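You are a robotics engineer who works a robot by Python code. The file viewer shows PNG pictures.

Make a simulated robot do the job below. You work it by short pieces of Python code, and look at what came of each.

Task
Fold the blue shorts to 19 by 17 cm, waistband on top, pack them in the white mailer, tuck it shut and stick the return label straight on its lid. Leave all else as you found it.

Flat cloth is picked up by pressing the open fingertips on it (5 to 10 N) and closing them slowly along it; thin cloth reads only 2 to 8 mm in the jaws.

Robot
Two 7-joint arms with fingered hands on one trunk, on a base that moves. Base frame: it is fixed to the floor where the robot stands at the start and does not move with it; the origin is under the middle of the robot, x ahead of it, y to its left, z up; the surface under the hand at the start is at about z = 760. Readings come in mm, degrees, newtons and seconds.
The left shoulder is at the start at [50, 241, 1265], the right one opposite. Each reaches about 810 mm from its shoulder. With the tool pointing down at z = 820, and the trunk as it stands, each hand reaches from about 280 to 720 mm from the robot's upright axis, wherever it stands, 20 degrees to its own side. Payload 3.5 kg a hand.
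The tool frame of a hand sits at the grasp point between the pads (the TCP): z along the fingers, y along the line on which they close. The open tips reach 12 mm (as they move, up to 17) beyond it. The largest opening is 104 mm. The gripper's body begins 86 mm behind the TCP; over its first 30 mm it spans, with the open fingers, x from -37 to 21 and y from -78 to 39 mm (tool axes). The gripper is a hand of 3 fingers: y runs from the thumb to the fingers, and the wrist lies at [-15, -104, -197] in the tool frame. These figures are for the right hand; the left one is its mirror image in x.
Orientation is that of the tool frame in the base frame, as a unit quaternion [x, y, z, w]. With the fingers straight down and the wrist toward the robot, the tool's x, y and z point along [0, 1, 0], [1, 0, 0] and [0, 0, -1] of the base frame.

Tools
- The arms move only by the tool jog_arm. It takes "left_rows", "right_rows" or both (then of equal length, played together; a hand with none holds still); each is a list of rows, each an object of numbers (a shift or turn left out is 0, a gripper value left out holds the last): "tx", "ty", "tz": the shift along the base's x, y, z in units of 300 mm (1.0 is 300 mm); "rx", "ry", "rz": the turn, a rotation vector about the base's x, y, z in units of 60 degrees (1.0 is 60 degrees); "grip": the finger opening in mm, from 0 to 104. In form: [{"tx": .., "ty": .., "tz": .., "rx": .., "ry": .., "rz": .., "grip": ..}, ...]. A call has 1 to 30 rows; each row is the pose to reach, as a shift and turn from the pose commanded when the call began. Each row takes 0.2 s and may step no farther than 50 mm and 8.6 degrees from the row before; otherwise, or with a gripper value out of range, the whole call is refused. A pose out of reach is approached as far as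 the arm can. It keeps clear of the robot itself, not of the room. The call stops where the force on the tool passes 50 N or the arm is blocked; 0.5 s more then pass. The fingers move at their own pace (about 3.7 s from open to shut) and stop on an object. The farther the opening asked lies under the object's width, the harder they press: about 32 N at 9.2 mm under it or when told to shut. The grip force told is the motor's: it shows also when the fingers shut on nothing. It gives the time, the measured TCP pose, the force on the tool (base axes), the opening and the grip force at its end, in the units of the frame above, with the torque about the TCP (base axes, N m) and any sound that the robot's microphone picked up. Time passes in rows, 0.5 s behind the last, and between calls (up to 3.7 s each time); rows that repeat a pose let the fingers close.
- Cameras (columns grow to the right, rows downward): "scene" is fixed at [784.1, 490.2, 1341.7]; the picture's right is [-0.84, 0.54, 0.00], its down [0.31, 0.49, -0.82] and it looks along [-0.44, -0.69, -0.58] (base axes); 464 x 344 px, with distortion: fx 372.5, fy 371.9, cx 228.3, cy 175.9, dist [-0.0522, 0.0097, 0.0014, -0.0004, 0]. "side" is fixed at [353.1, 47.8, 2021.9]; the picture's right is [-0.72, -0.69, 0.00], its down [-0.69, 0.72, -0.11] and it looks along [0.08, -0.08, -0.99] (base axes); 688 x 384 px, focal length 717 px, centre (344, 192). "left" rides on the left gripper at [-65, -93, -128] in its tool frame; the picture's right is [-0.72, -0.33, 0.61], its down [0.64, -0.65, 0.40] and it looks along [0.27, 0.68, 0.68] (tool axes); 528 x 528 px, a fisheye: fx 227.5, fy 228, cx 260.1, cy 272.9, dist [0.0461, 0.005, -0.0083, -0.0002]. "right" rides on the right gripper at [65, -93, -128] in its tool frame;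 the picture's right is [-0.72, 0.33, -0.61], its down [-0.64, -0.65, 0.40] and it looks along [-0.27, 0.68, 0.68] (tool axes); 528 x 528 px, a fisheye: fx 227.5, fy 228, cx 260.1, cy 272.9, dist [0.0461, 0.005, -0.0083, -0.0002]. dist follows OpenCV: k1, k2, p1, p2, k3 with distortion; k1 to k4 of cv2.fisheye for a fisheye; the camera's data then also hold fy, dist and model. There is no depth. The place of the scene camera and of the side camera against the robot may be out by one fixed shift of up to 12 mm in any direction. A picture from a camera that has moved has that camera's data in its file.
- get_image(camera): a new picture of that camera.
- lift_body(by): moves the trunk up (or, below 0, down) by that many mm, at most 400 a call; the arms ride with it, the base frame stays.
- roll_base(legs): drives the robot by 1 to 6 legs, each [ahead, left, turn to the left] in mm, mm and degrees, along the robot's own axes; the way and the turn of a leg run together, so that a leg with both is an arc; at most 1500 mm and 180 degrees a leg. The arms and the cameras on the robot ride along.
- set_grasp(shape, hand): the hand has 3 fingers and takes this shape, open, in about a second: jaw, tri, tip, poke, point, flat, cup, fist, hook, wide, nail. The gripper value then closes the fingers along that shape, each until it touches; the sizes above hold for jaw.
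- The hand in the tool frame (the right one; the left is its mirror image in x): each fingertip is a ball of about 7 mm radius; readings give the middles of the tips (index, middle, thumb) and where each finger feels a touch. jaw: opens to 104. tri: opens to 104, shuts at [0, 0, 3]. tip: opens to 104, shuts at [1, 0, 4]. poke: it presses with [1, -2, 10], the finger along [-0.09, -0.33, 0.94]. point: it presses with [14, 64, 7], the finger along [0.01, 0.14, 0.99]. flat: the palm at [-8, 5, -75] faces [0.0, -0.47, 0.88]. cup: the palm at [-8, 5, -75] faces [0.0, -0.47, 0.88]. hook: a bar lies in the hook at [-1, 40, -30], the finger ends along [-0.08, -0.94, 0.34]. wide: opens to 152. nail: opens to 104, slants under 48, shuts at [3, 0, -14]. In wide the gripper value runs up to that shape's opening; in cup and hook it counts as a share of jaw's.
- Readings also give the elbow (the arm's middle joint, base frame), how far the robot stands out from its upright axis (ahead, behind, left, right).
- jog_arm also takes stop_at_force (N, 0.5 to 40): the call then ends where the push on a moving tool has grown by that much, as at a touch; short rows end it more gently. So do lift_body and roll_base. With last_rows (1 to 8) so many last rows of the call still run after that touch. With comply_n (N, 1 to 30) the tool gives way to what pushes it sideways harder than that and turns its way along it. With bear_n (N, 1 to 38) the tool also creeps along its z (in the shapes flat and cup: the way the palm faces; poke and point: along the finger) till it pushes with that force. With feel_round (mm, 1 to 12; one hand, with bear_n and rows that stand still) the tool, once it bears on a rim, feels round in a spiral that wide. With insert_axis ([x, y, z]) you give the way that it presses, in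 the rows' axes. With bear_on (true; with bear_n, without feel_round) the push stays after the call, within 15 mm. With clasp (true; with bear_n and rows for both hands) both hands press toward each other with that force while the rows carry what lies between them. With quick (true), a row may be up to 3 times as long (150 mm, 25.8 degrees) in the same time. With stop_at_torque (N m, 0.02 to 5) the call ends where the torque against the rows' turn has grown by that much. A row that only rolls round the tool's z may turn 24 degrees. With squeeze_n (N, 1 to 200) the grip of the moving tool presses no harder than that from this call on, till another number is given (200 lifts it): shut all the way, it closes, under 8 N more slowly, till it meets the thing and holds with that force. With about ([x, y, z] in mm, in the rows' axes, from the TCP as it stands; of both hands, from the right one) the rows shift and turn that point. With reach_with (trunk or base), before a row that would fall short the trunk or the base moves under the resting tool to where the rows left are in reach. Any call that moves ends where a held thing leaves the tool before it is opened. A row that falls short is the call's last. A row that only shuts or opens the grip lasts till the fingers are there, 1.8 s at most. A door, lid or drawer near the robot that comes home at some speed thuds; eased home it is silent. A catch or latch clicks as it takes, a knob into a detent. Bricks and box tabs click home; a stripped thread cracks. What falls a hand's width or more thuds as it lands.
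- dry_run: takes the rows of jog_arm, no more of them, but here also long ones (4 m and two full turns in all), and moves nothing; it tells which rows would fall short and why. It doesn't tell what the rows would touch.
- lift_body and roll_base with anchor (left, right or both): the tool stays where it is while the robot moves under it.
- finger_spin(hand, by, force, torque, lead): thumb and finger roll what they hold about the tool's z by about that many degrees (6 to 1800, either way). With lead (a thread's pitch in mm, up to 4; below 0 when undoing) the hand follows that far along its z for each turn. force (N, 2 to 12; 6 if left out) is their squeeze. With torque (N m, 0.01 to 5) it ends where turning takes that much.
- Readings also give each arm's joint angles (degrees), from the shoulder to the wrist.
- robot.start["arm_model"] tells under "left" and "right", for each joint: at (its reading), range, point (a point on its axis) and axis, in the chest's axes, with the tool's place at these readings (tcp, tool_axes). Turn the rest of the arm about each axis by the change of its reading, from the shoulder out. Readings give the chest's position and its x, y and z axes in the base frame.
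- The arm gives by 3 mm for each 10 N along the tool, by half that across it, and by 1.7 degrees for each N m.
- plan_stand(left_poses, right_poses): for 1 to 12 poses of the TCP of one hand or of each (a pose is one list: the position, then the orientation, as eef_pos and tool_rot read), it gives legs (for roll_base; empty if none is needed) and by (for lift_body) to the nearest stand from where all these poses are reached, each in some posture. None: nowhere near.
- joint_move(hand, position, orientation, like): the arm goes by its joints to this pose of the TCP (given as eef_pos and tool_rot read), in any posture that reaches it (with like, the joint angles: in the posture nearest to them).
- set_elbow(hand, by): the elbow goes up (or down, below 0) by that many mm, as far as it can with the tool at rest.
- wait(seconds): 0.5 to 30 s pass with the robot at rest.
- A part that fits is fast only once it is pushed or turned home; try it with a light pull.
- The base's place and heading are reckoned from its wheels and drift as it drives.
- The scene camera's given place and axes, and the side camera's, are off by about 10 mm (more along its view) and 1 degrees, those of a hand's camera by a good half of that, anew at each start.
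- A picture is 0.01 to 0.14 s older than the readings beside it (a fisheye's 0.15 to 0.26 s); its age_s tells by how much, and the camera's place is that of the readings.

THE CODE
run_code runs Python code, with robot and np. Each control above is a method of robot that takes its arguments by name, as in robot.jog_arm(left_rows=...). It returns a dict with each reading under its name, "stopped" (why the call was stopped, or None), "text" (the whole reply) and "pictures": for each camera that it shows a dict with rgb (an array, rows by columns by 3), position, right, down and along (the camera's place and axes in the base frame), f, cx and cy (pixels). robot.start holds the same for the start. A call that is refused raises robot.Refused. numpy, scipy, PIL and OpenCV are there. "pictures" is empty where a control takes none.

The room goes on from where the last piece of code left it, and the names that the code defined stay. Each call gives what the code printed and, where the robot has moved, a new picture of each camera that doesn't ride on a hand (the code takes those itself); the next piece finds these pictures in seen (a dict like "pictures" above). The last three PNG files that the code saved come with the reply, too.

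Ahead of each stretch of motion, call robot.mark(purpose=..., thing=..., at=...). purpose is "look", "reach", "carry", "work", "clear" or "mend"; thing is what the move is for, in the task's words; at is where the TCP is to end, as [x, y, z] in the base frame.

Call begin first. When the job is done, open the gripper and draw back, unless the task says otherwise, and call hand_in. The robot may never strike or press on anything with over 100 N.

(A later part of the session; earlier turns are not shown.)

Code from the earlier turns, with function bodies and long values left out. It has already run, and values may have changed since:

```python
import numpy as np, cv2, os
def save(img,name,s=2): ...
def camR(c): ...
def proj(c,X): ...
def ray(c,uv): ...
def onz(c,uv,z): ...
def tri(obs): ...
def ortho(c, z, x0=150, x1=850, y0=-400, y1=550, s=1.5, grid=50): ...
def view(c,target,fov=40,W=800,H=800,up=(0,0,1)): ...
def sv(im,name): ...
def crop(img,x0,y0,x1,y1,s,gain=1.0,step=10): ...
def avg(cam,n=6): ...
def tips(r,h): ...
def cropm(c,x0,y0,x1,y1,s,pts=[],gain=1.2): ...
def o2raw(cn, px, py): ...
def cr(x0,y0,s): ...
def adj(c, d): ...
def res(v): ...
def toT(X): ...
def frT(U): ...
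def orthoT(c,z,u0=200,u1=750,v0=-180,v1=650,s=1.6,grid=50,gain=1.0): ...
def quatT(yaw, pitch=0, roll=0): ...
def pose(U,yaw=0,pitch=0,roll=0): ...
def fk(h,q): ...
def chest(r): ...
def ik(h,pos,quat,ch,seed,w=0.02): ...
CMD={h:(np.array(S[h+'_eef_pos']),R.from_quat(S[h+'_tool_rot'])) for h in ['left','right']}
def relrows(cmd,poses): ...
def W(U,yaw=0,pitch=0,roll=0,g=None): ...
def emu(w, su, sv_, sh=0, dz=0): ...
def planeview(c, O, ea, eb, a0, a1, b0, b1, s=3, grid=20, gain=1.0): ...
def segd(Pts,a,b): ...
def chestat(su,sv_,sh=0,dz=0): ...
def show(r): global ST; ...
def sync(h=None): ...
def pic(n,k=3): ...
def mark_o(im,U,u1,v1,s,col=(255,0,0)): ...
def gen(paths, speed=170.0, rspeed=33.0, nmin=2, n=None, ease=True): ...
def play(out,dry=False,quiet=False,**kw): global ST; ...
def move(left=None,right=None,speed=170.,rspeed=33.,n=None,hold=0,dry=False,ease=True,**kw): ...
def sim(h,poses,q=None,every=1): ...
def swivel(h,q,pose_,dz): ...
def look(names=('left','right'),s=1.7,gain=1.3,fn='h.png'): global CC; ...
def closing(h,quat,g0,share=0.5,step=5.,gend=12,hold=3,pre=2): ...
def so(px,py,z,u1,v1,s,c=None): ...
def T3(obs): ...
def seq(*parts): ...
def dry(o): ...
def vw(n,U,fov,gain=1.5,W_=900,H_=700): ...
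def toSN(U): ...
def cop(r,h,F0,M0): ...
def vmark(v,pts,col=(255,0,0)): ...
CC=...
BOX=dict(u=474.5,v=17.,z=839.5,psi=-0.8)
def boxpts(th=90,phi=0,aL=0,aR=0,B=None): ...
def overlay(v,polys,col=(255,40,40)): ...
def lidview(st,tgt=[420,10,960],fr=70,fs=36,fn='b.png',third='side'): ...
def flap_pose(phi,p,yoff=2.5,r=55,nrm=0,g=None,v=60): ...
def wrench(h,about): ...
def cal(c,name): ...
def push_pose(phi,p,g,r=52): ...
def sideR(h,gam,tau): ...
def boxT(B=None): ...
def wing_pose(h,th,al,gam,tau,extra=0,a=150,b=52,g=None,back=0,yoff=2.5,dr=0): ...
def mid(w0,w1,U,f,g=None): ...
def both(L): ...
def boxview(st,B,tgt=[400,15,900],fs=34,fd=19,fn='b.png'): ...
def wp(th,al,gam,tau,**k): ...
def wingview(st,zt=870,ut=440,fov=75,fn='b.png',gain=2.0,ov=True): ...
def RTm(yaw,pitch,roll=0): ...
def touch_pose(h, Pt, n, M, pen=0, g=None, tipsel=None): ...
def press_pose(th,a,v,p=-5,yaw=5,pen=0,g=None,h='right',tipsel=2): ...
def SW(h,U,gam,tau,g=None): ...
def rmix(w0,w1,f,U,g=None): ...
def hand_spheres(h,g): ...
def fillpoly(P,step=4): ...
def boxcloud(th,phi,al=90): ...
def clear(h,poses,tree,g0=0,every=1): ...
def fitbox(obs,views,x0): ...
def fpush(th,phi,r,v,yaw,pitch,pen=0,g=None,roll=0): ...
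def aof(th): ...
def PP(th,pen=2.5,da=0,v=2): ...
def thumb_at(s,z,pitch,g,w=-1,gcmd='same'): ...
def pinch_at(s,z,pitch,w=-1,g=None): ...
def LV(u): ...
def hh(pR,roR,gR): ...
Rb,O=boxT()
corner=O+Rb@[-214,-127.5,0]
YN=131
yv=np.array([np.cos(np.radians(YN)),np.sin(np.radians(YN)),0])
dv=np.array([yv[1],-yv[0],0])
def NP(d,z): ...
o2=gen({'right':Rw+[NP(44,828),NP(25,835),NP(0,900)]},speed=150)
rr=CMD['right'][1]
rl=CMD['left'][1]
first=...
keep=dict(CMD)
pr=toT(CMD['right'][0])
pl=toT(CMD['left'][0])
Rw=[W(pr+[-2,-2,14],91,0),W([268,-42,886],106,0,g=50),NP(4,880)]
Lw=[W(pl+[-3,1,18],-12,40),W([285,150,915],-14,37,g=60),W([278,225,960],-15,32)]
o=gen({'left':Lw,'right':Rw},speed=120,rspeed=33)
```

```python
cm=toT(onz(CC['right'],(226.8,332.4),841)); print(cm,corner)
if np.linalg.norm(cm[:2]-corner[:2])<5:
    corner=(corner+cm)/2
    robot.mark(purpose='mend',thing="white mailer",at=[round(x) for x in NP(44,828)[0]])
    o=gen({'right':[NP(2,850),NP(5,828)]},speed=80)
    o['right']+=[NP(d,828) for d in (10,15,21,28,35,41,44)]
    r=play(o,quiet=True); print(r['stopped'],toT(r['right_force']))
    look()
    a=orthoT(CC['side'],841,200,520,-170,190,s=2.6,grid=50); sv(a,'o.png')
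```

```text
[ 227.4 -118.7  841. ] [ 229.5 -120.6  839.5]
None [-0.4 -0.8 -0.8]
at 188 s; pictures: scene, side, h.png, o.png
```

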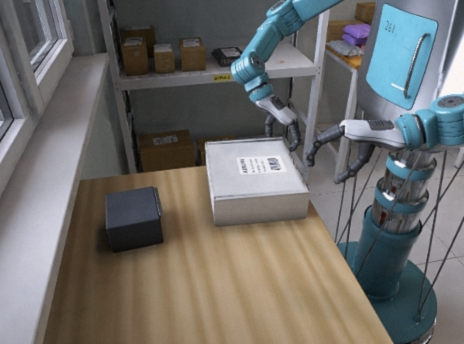

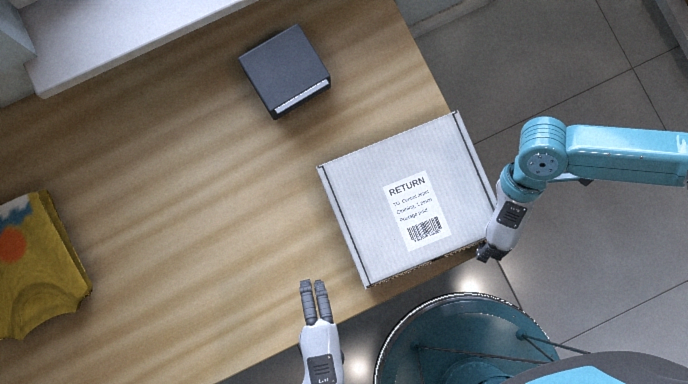

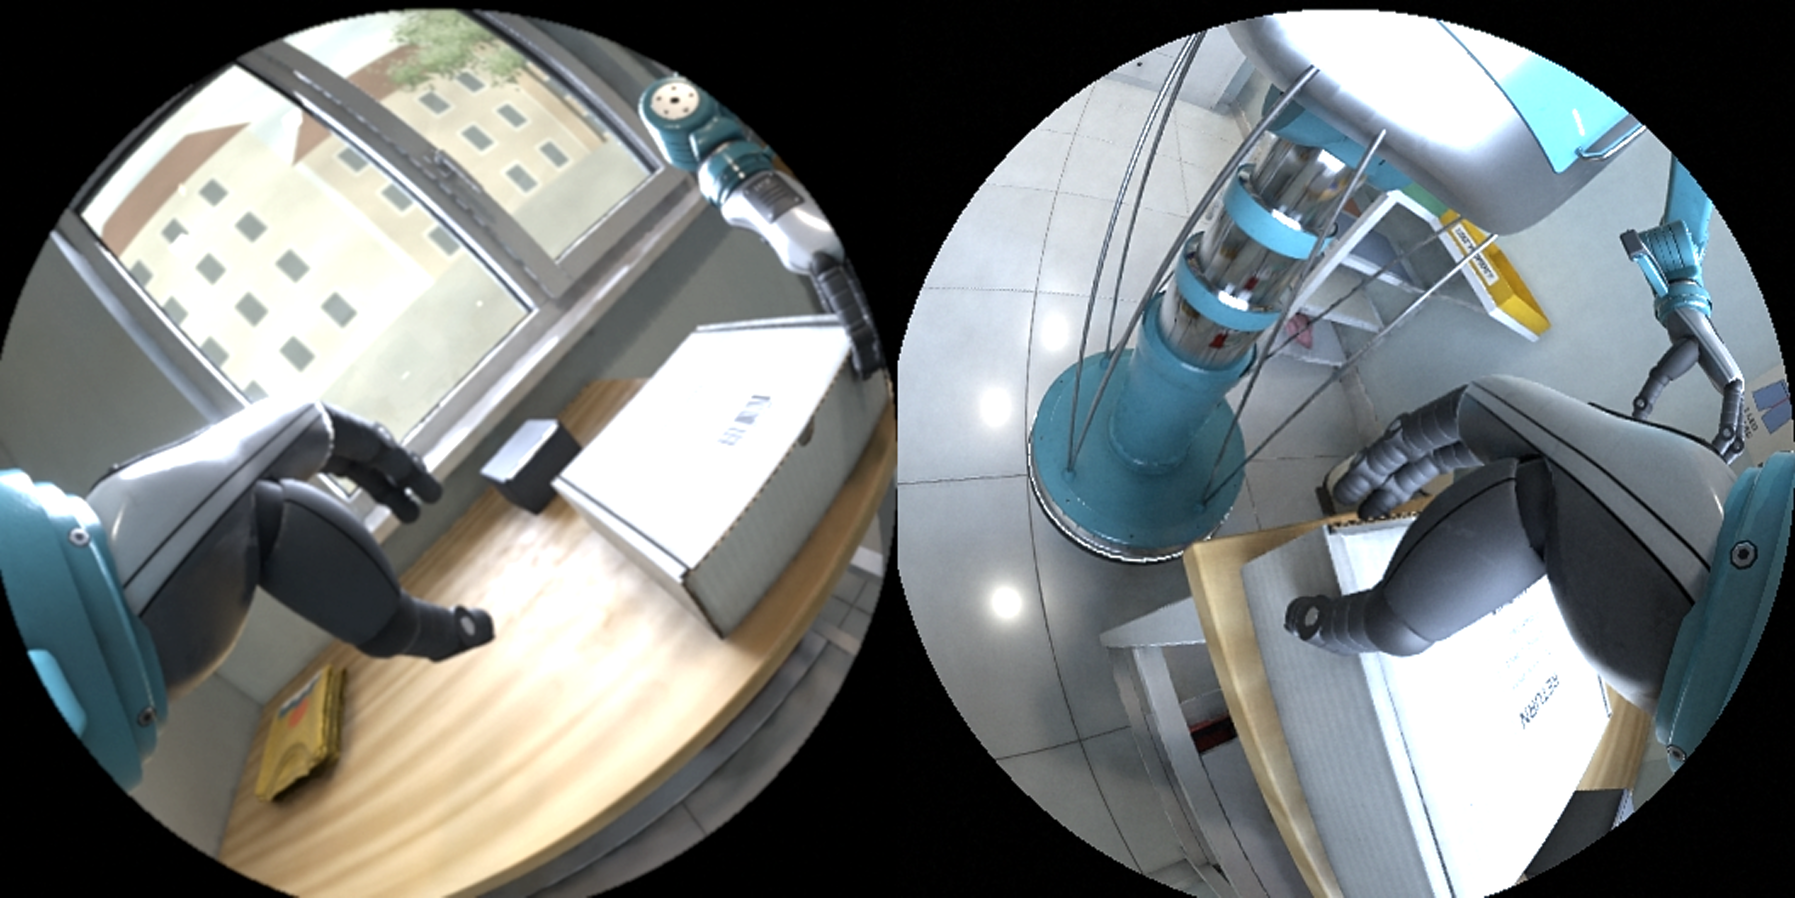

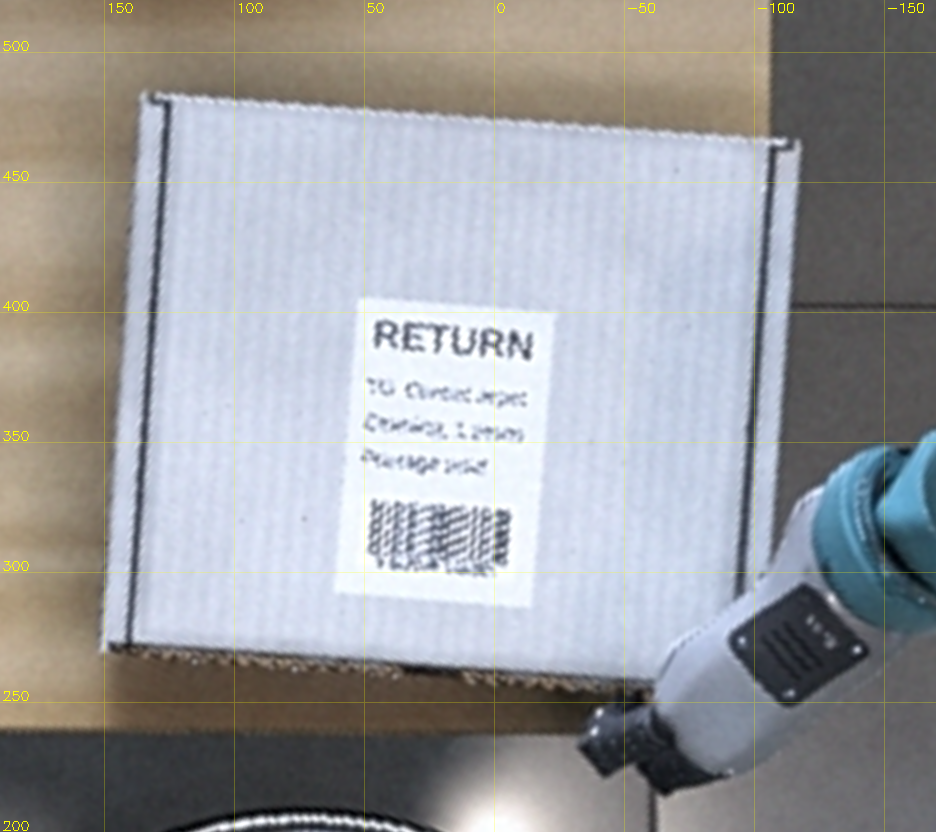

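```python
BOX.update(u=475,v=9.5,psi=-4.1)
Rw=[NP(22,831),W([232,-135,880],126,0,g=70),W([275,-235,935],100,5)]
o=gen({'right':Rw},speed=130,rspeed=33); clear('right',o['right'],boxcloud(0,90),50,every=2)
robot.mark(purpose='clear',thing="white mailer",at=[round(x) for x in Rw[-1][0]])
if dry(o):
    r=play(o)
    look()
    a=orthoT(CC['side'],839,220,520,-150,190,s=3,grid=1000); sv(a,'o.png')
    ims=[vw('left',[350,20,825],60,1.1,900,700)['rgb'],vw('right',[350,0,825],75,0.9,900,700)['rgb']]
    ims2=[vw('scene',[370,20,810],28,1.0,900,700)['rgb'],vw('side',[470,200,790],45,1.0,900,700)['rgb']]
    sv(np.vstack([np.hstack(ims),np.hstack(ims2)]),'c.png')
```

```text
0 [244. -98. 830.] [('ttip', 15), ('mtip', 16)] zmin 819
2 [ 231. -127.  869.] [('mtip', 38), ('m1', 48)] zmin 857
4 [ 246. -171.  910.] [('mtip', 63), ('itip', 71)] zmin 898
6 [ 266. -217.  931.] [('mtip', 105), ('itip', 107)] zmin 917
7 [ 275. -235.  935.] [('mtip', 121), ('itip', 122)] zmin 921
t 190.4 stopped: None base [-82.4, 50.6, -20.8] chest [-48.7, 39.8, 1267.0]
left T [276.8 225.6 956.4] y [0.82, -0.22, 0.52] z [0.51, -0.13, -0.85] F [0.5 0.5 1.2] gap 59.2 gf 0.0 el [   6.8  540.  1158. ]
    q [24.1, 72.7, -73.6, 143.1, -37.3, -56.8, 92.7] tips [[-5.7, 37.8, 4.3], [10.7, 37.0, 3.5], [-0.4, -37.9, 3.0]]
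right T [ 274.4 -235.2  935.3] y [-0.17, 0.98, 0.09] z [-0.02, 0.09, -1.0] F [ 0.  -0.3  0.3] gap 71.4 gf 0.1 el [  74.2 -488.7 1183. ]
    q [54.5, 67.2, -67.2, 104.5, 113.6, -65.2, -77.5] tips [[6.5, 42.1, 3.6], [-10.5, 41.3, 4.2], [0.2, -42.7, 3.4]]
  * right joints allow a turn about the tool's z of [50.0, -140.0]
at 190 s; pictures: scene, side, h.png, o.png, c.png
```

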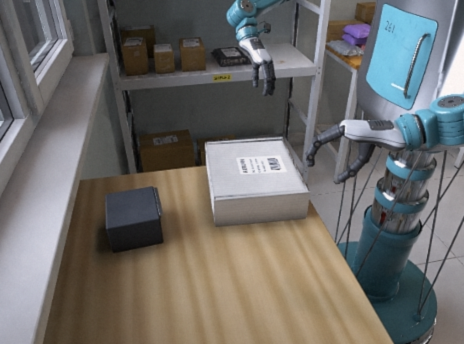

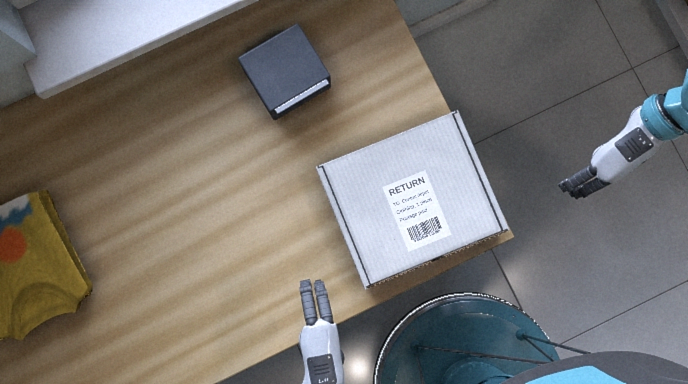

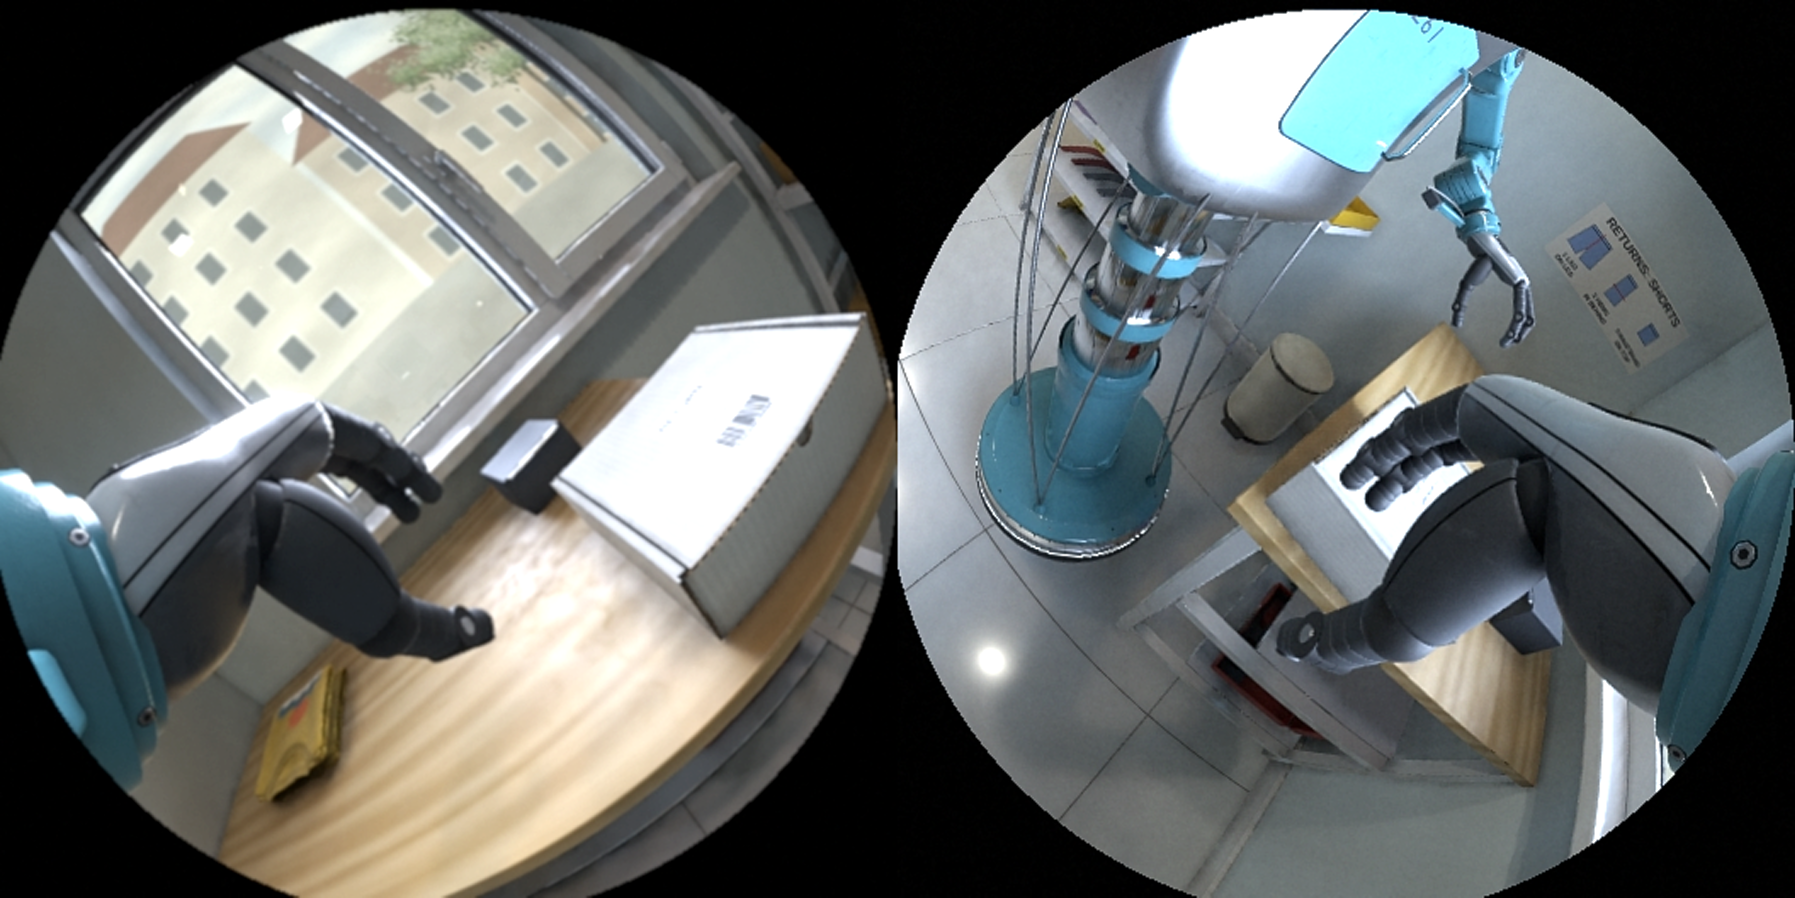

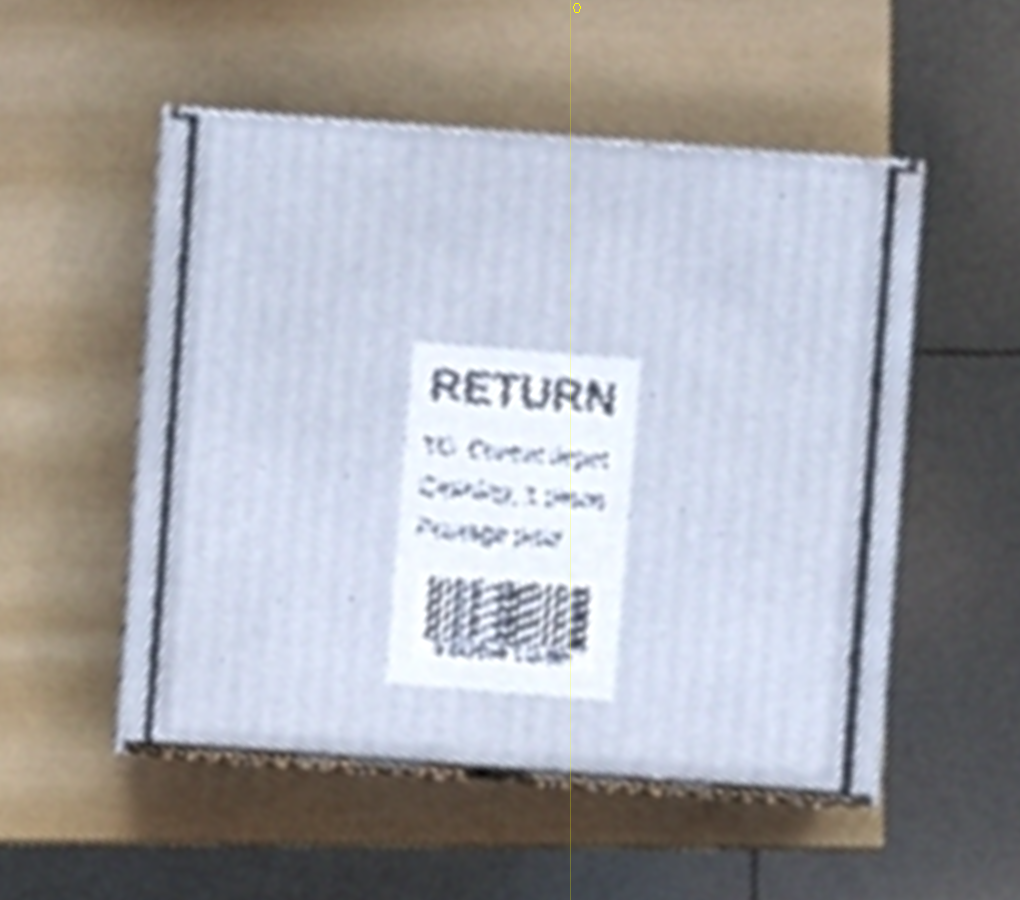

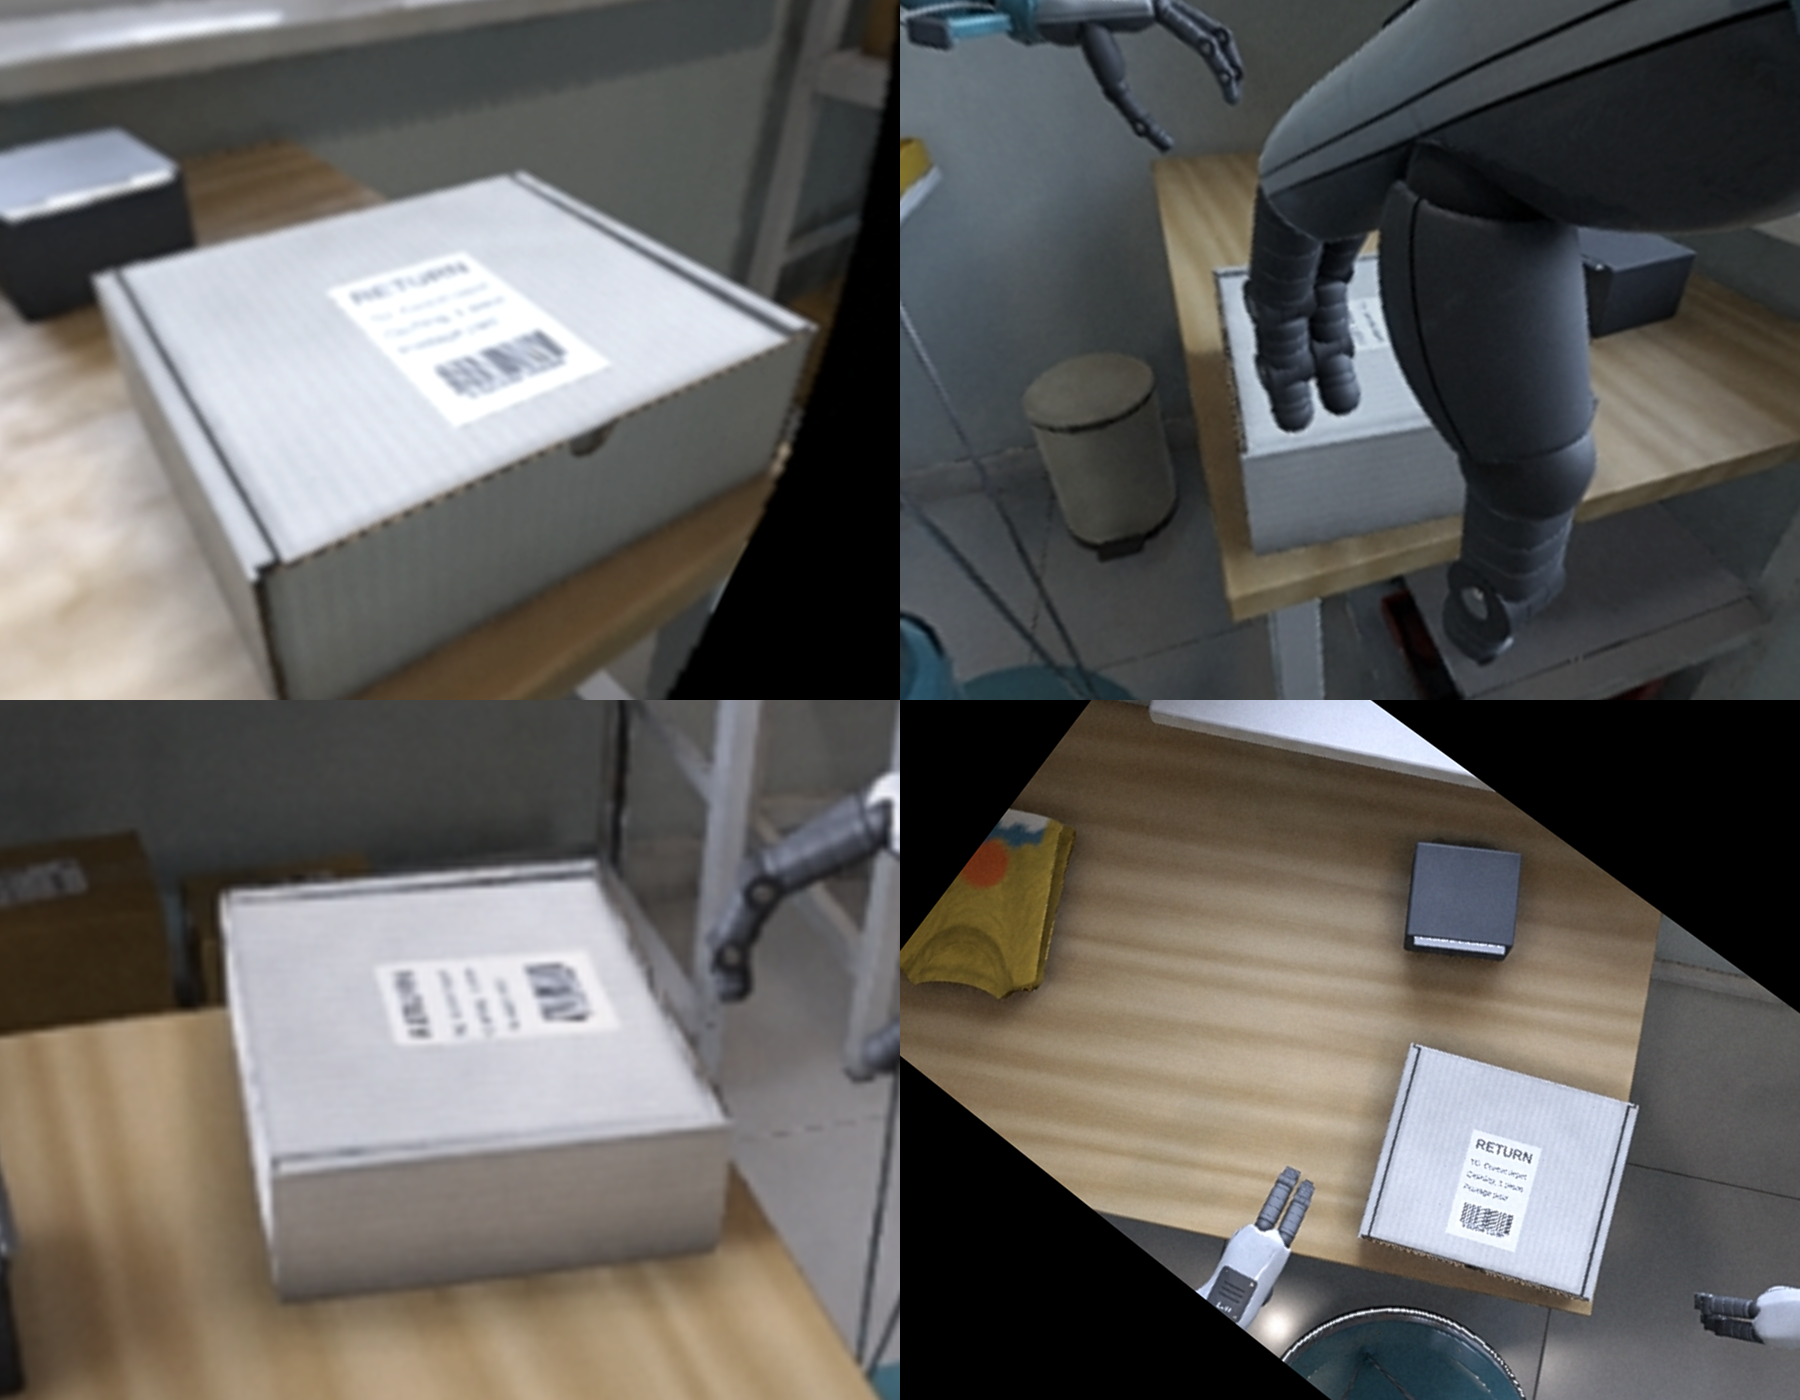

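Request:
hand_in()

```text
Handed in.
```

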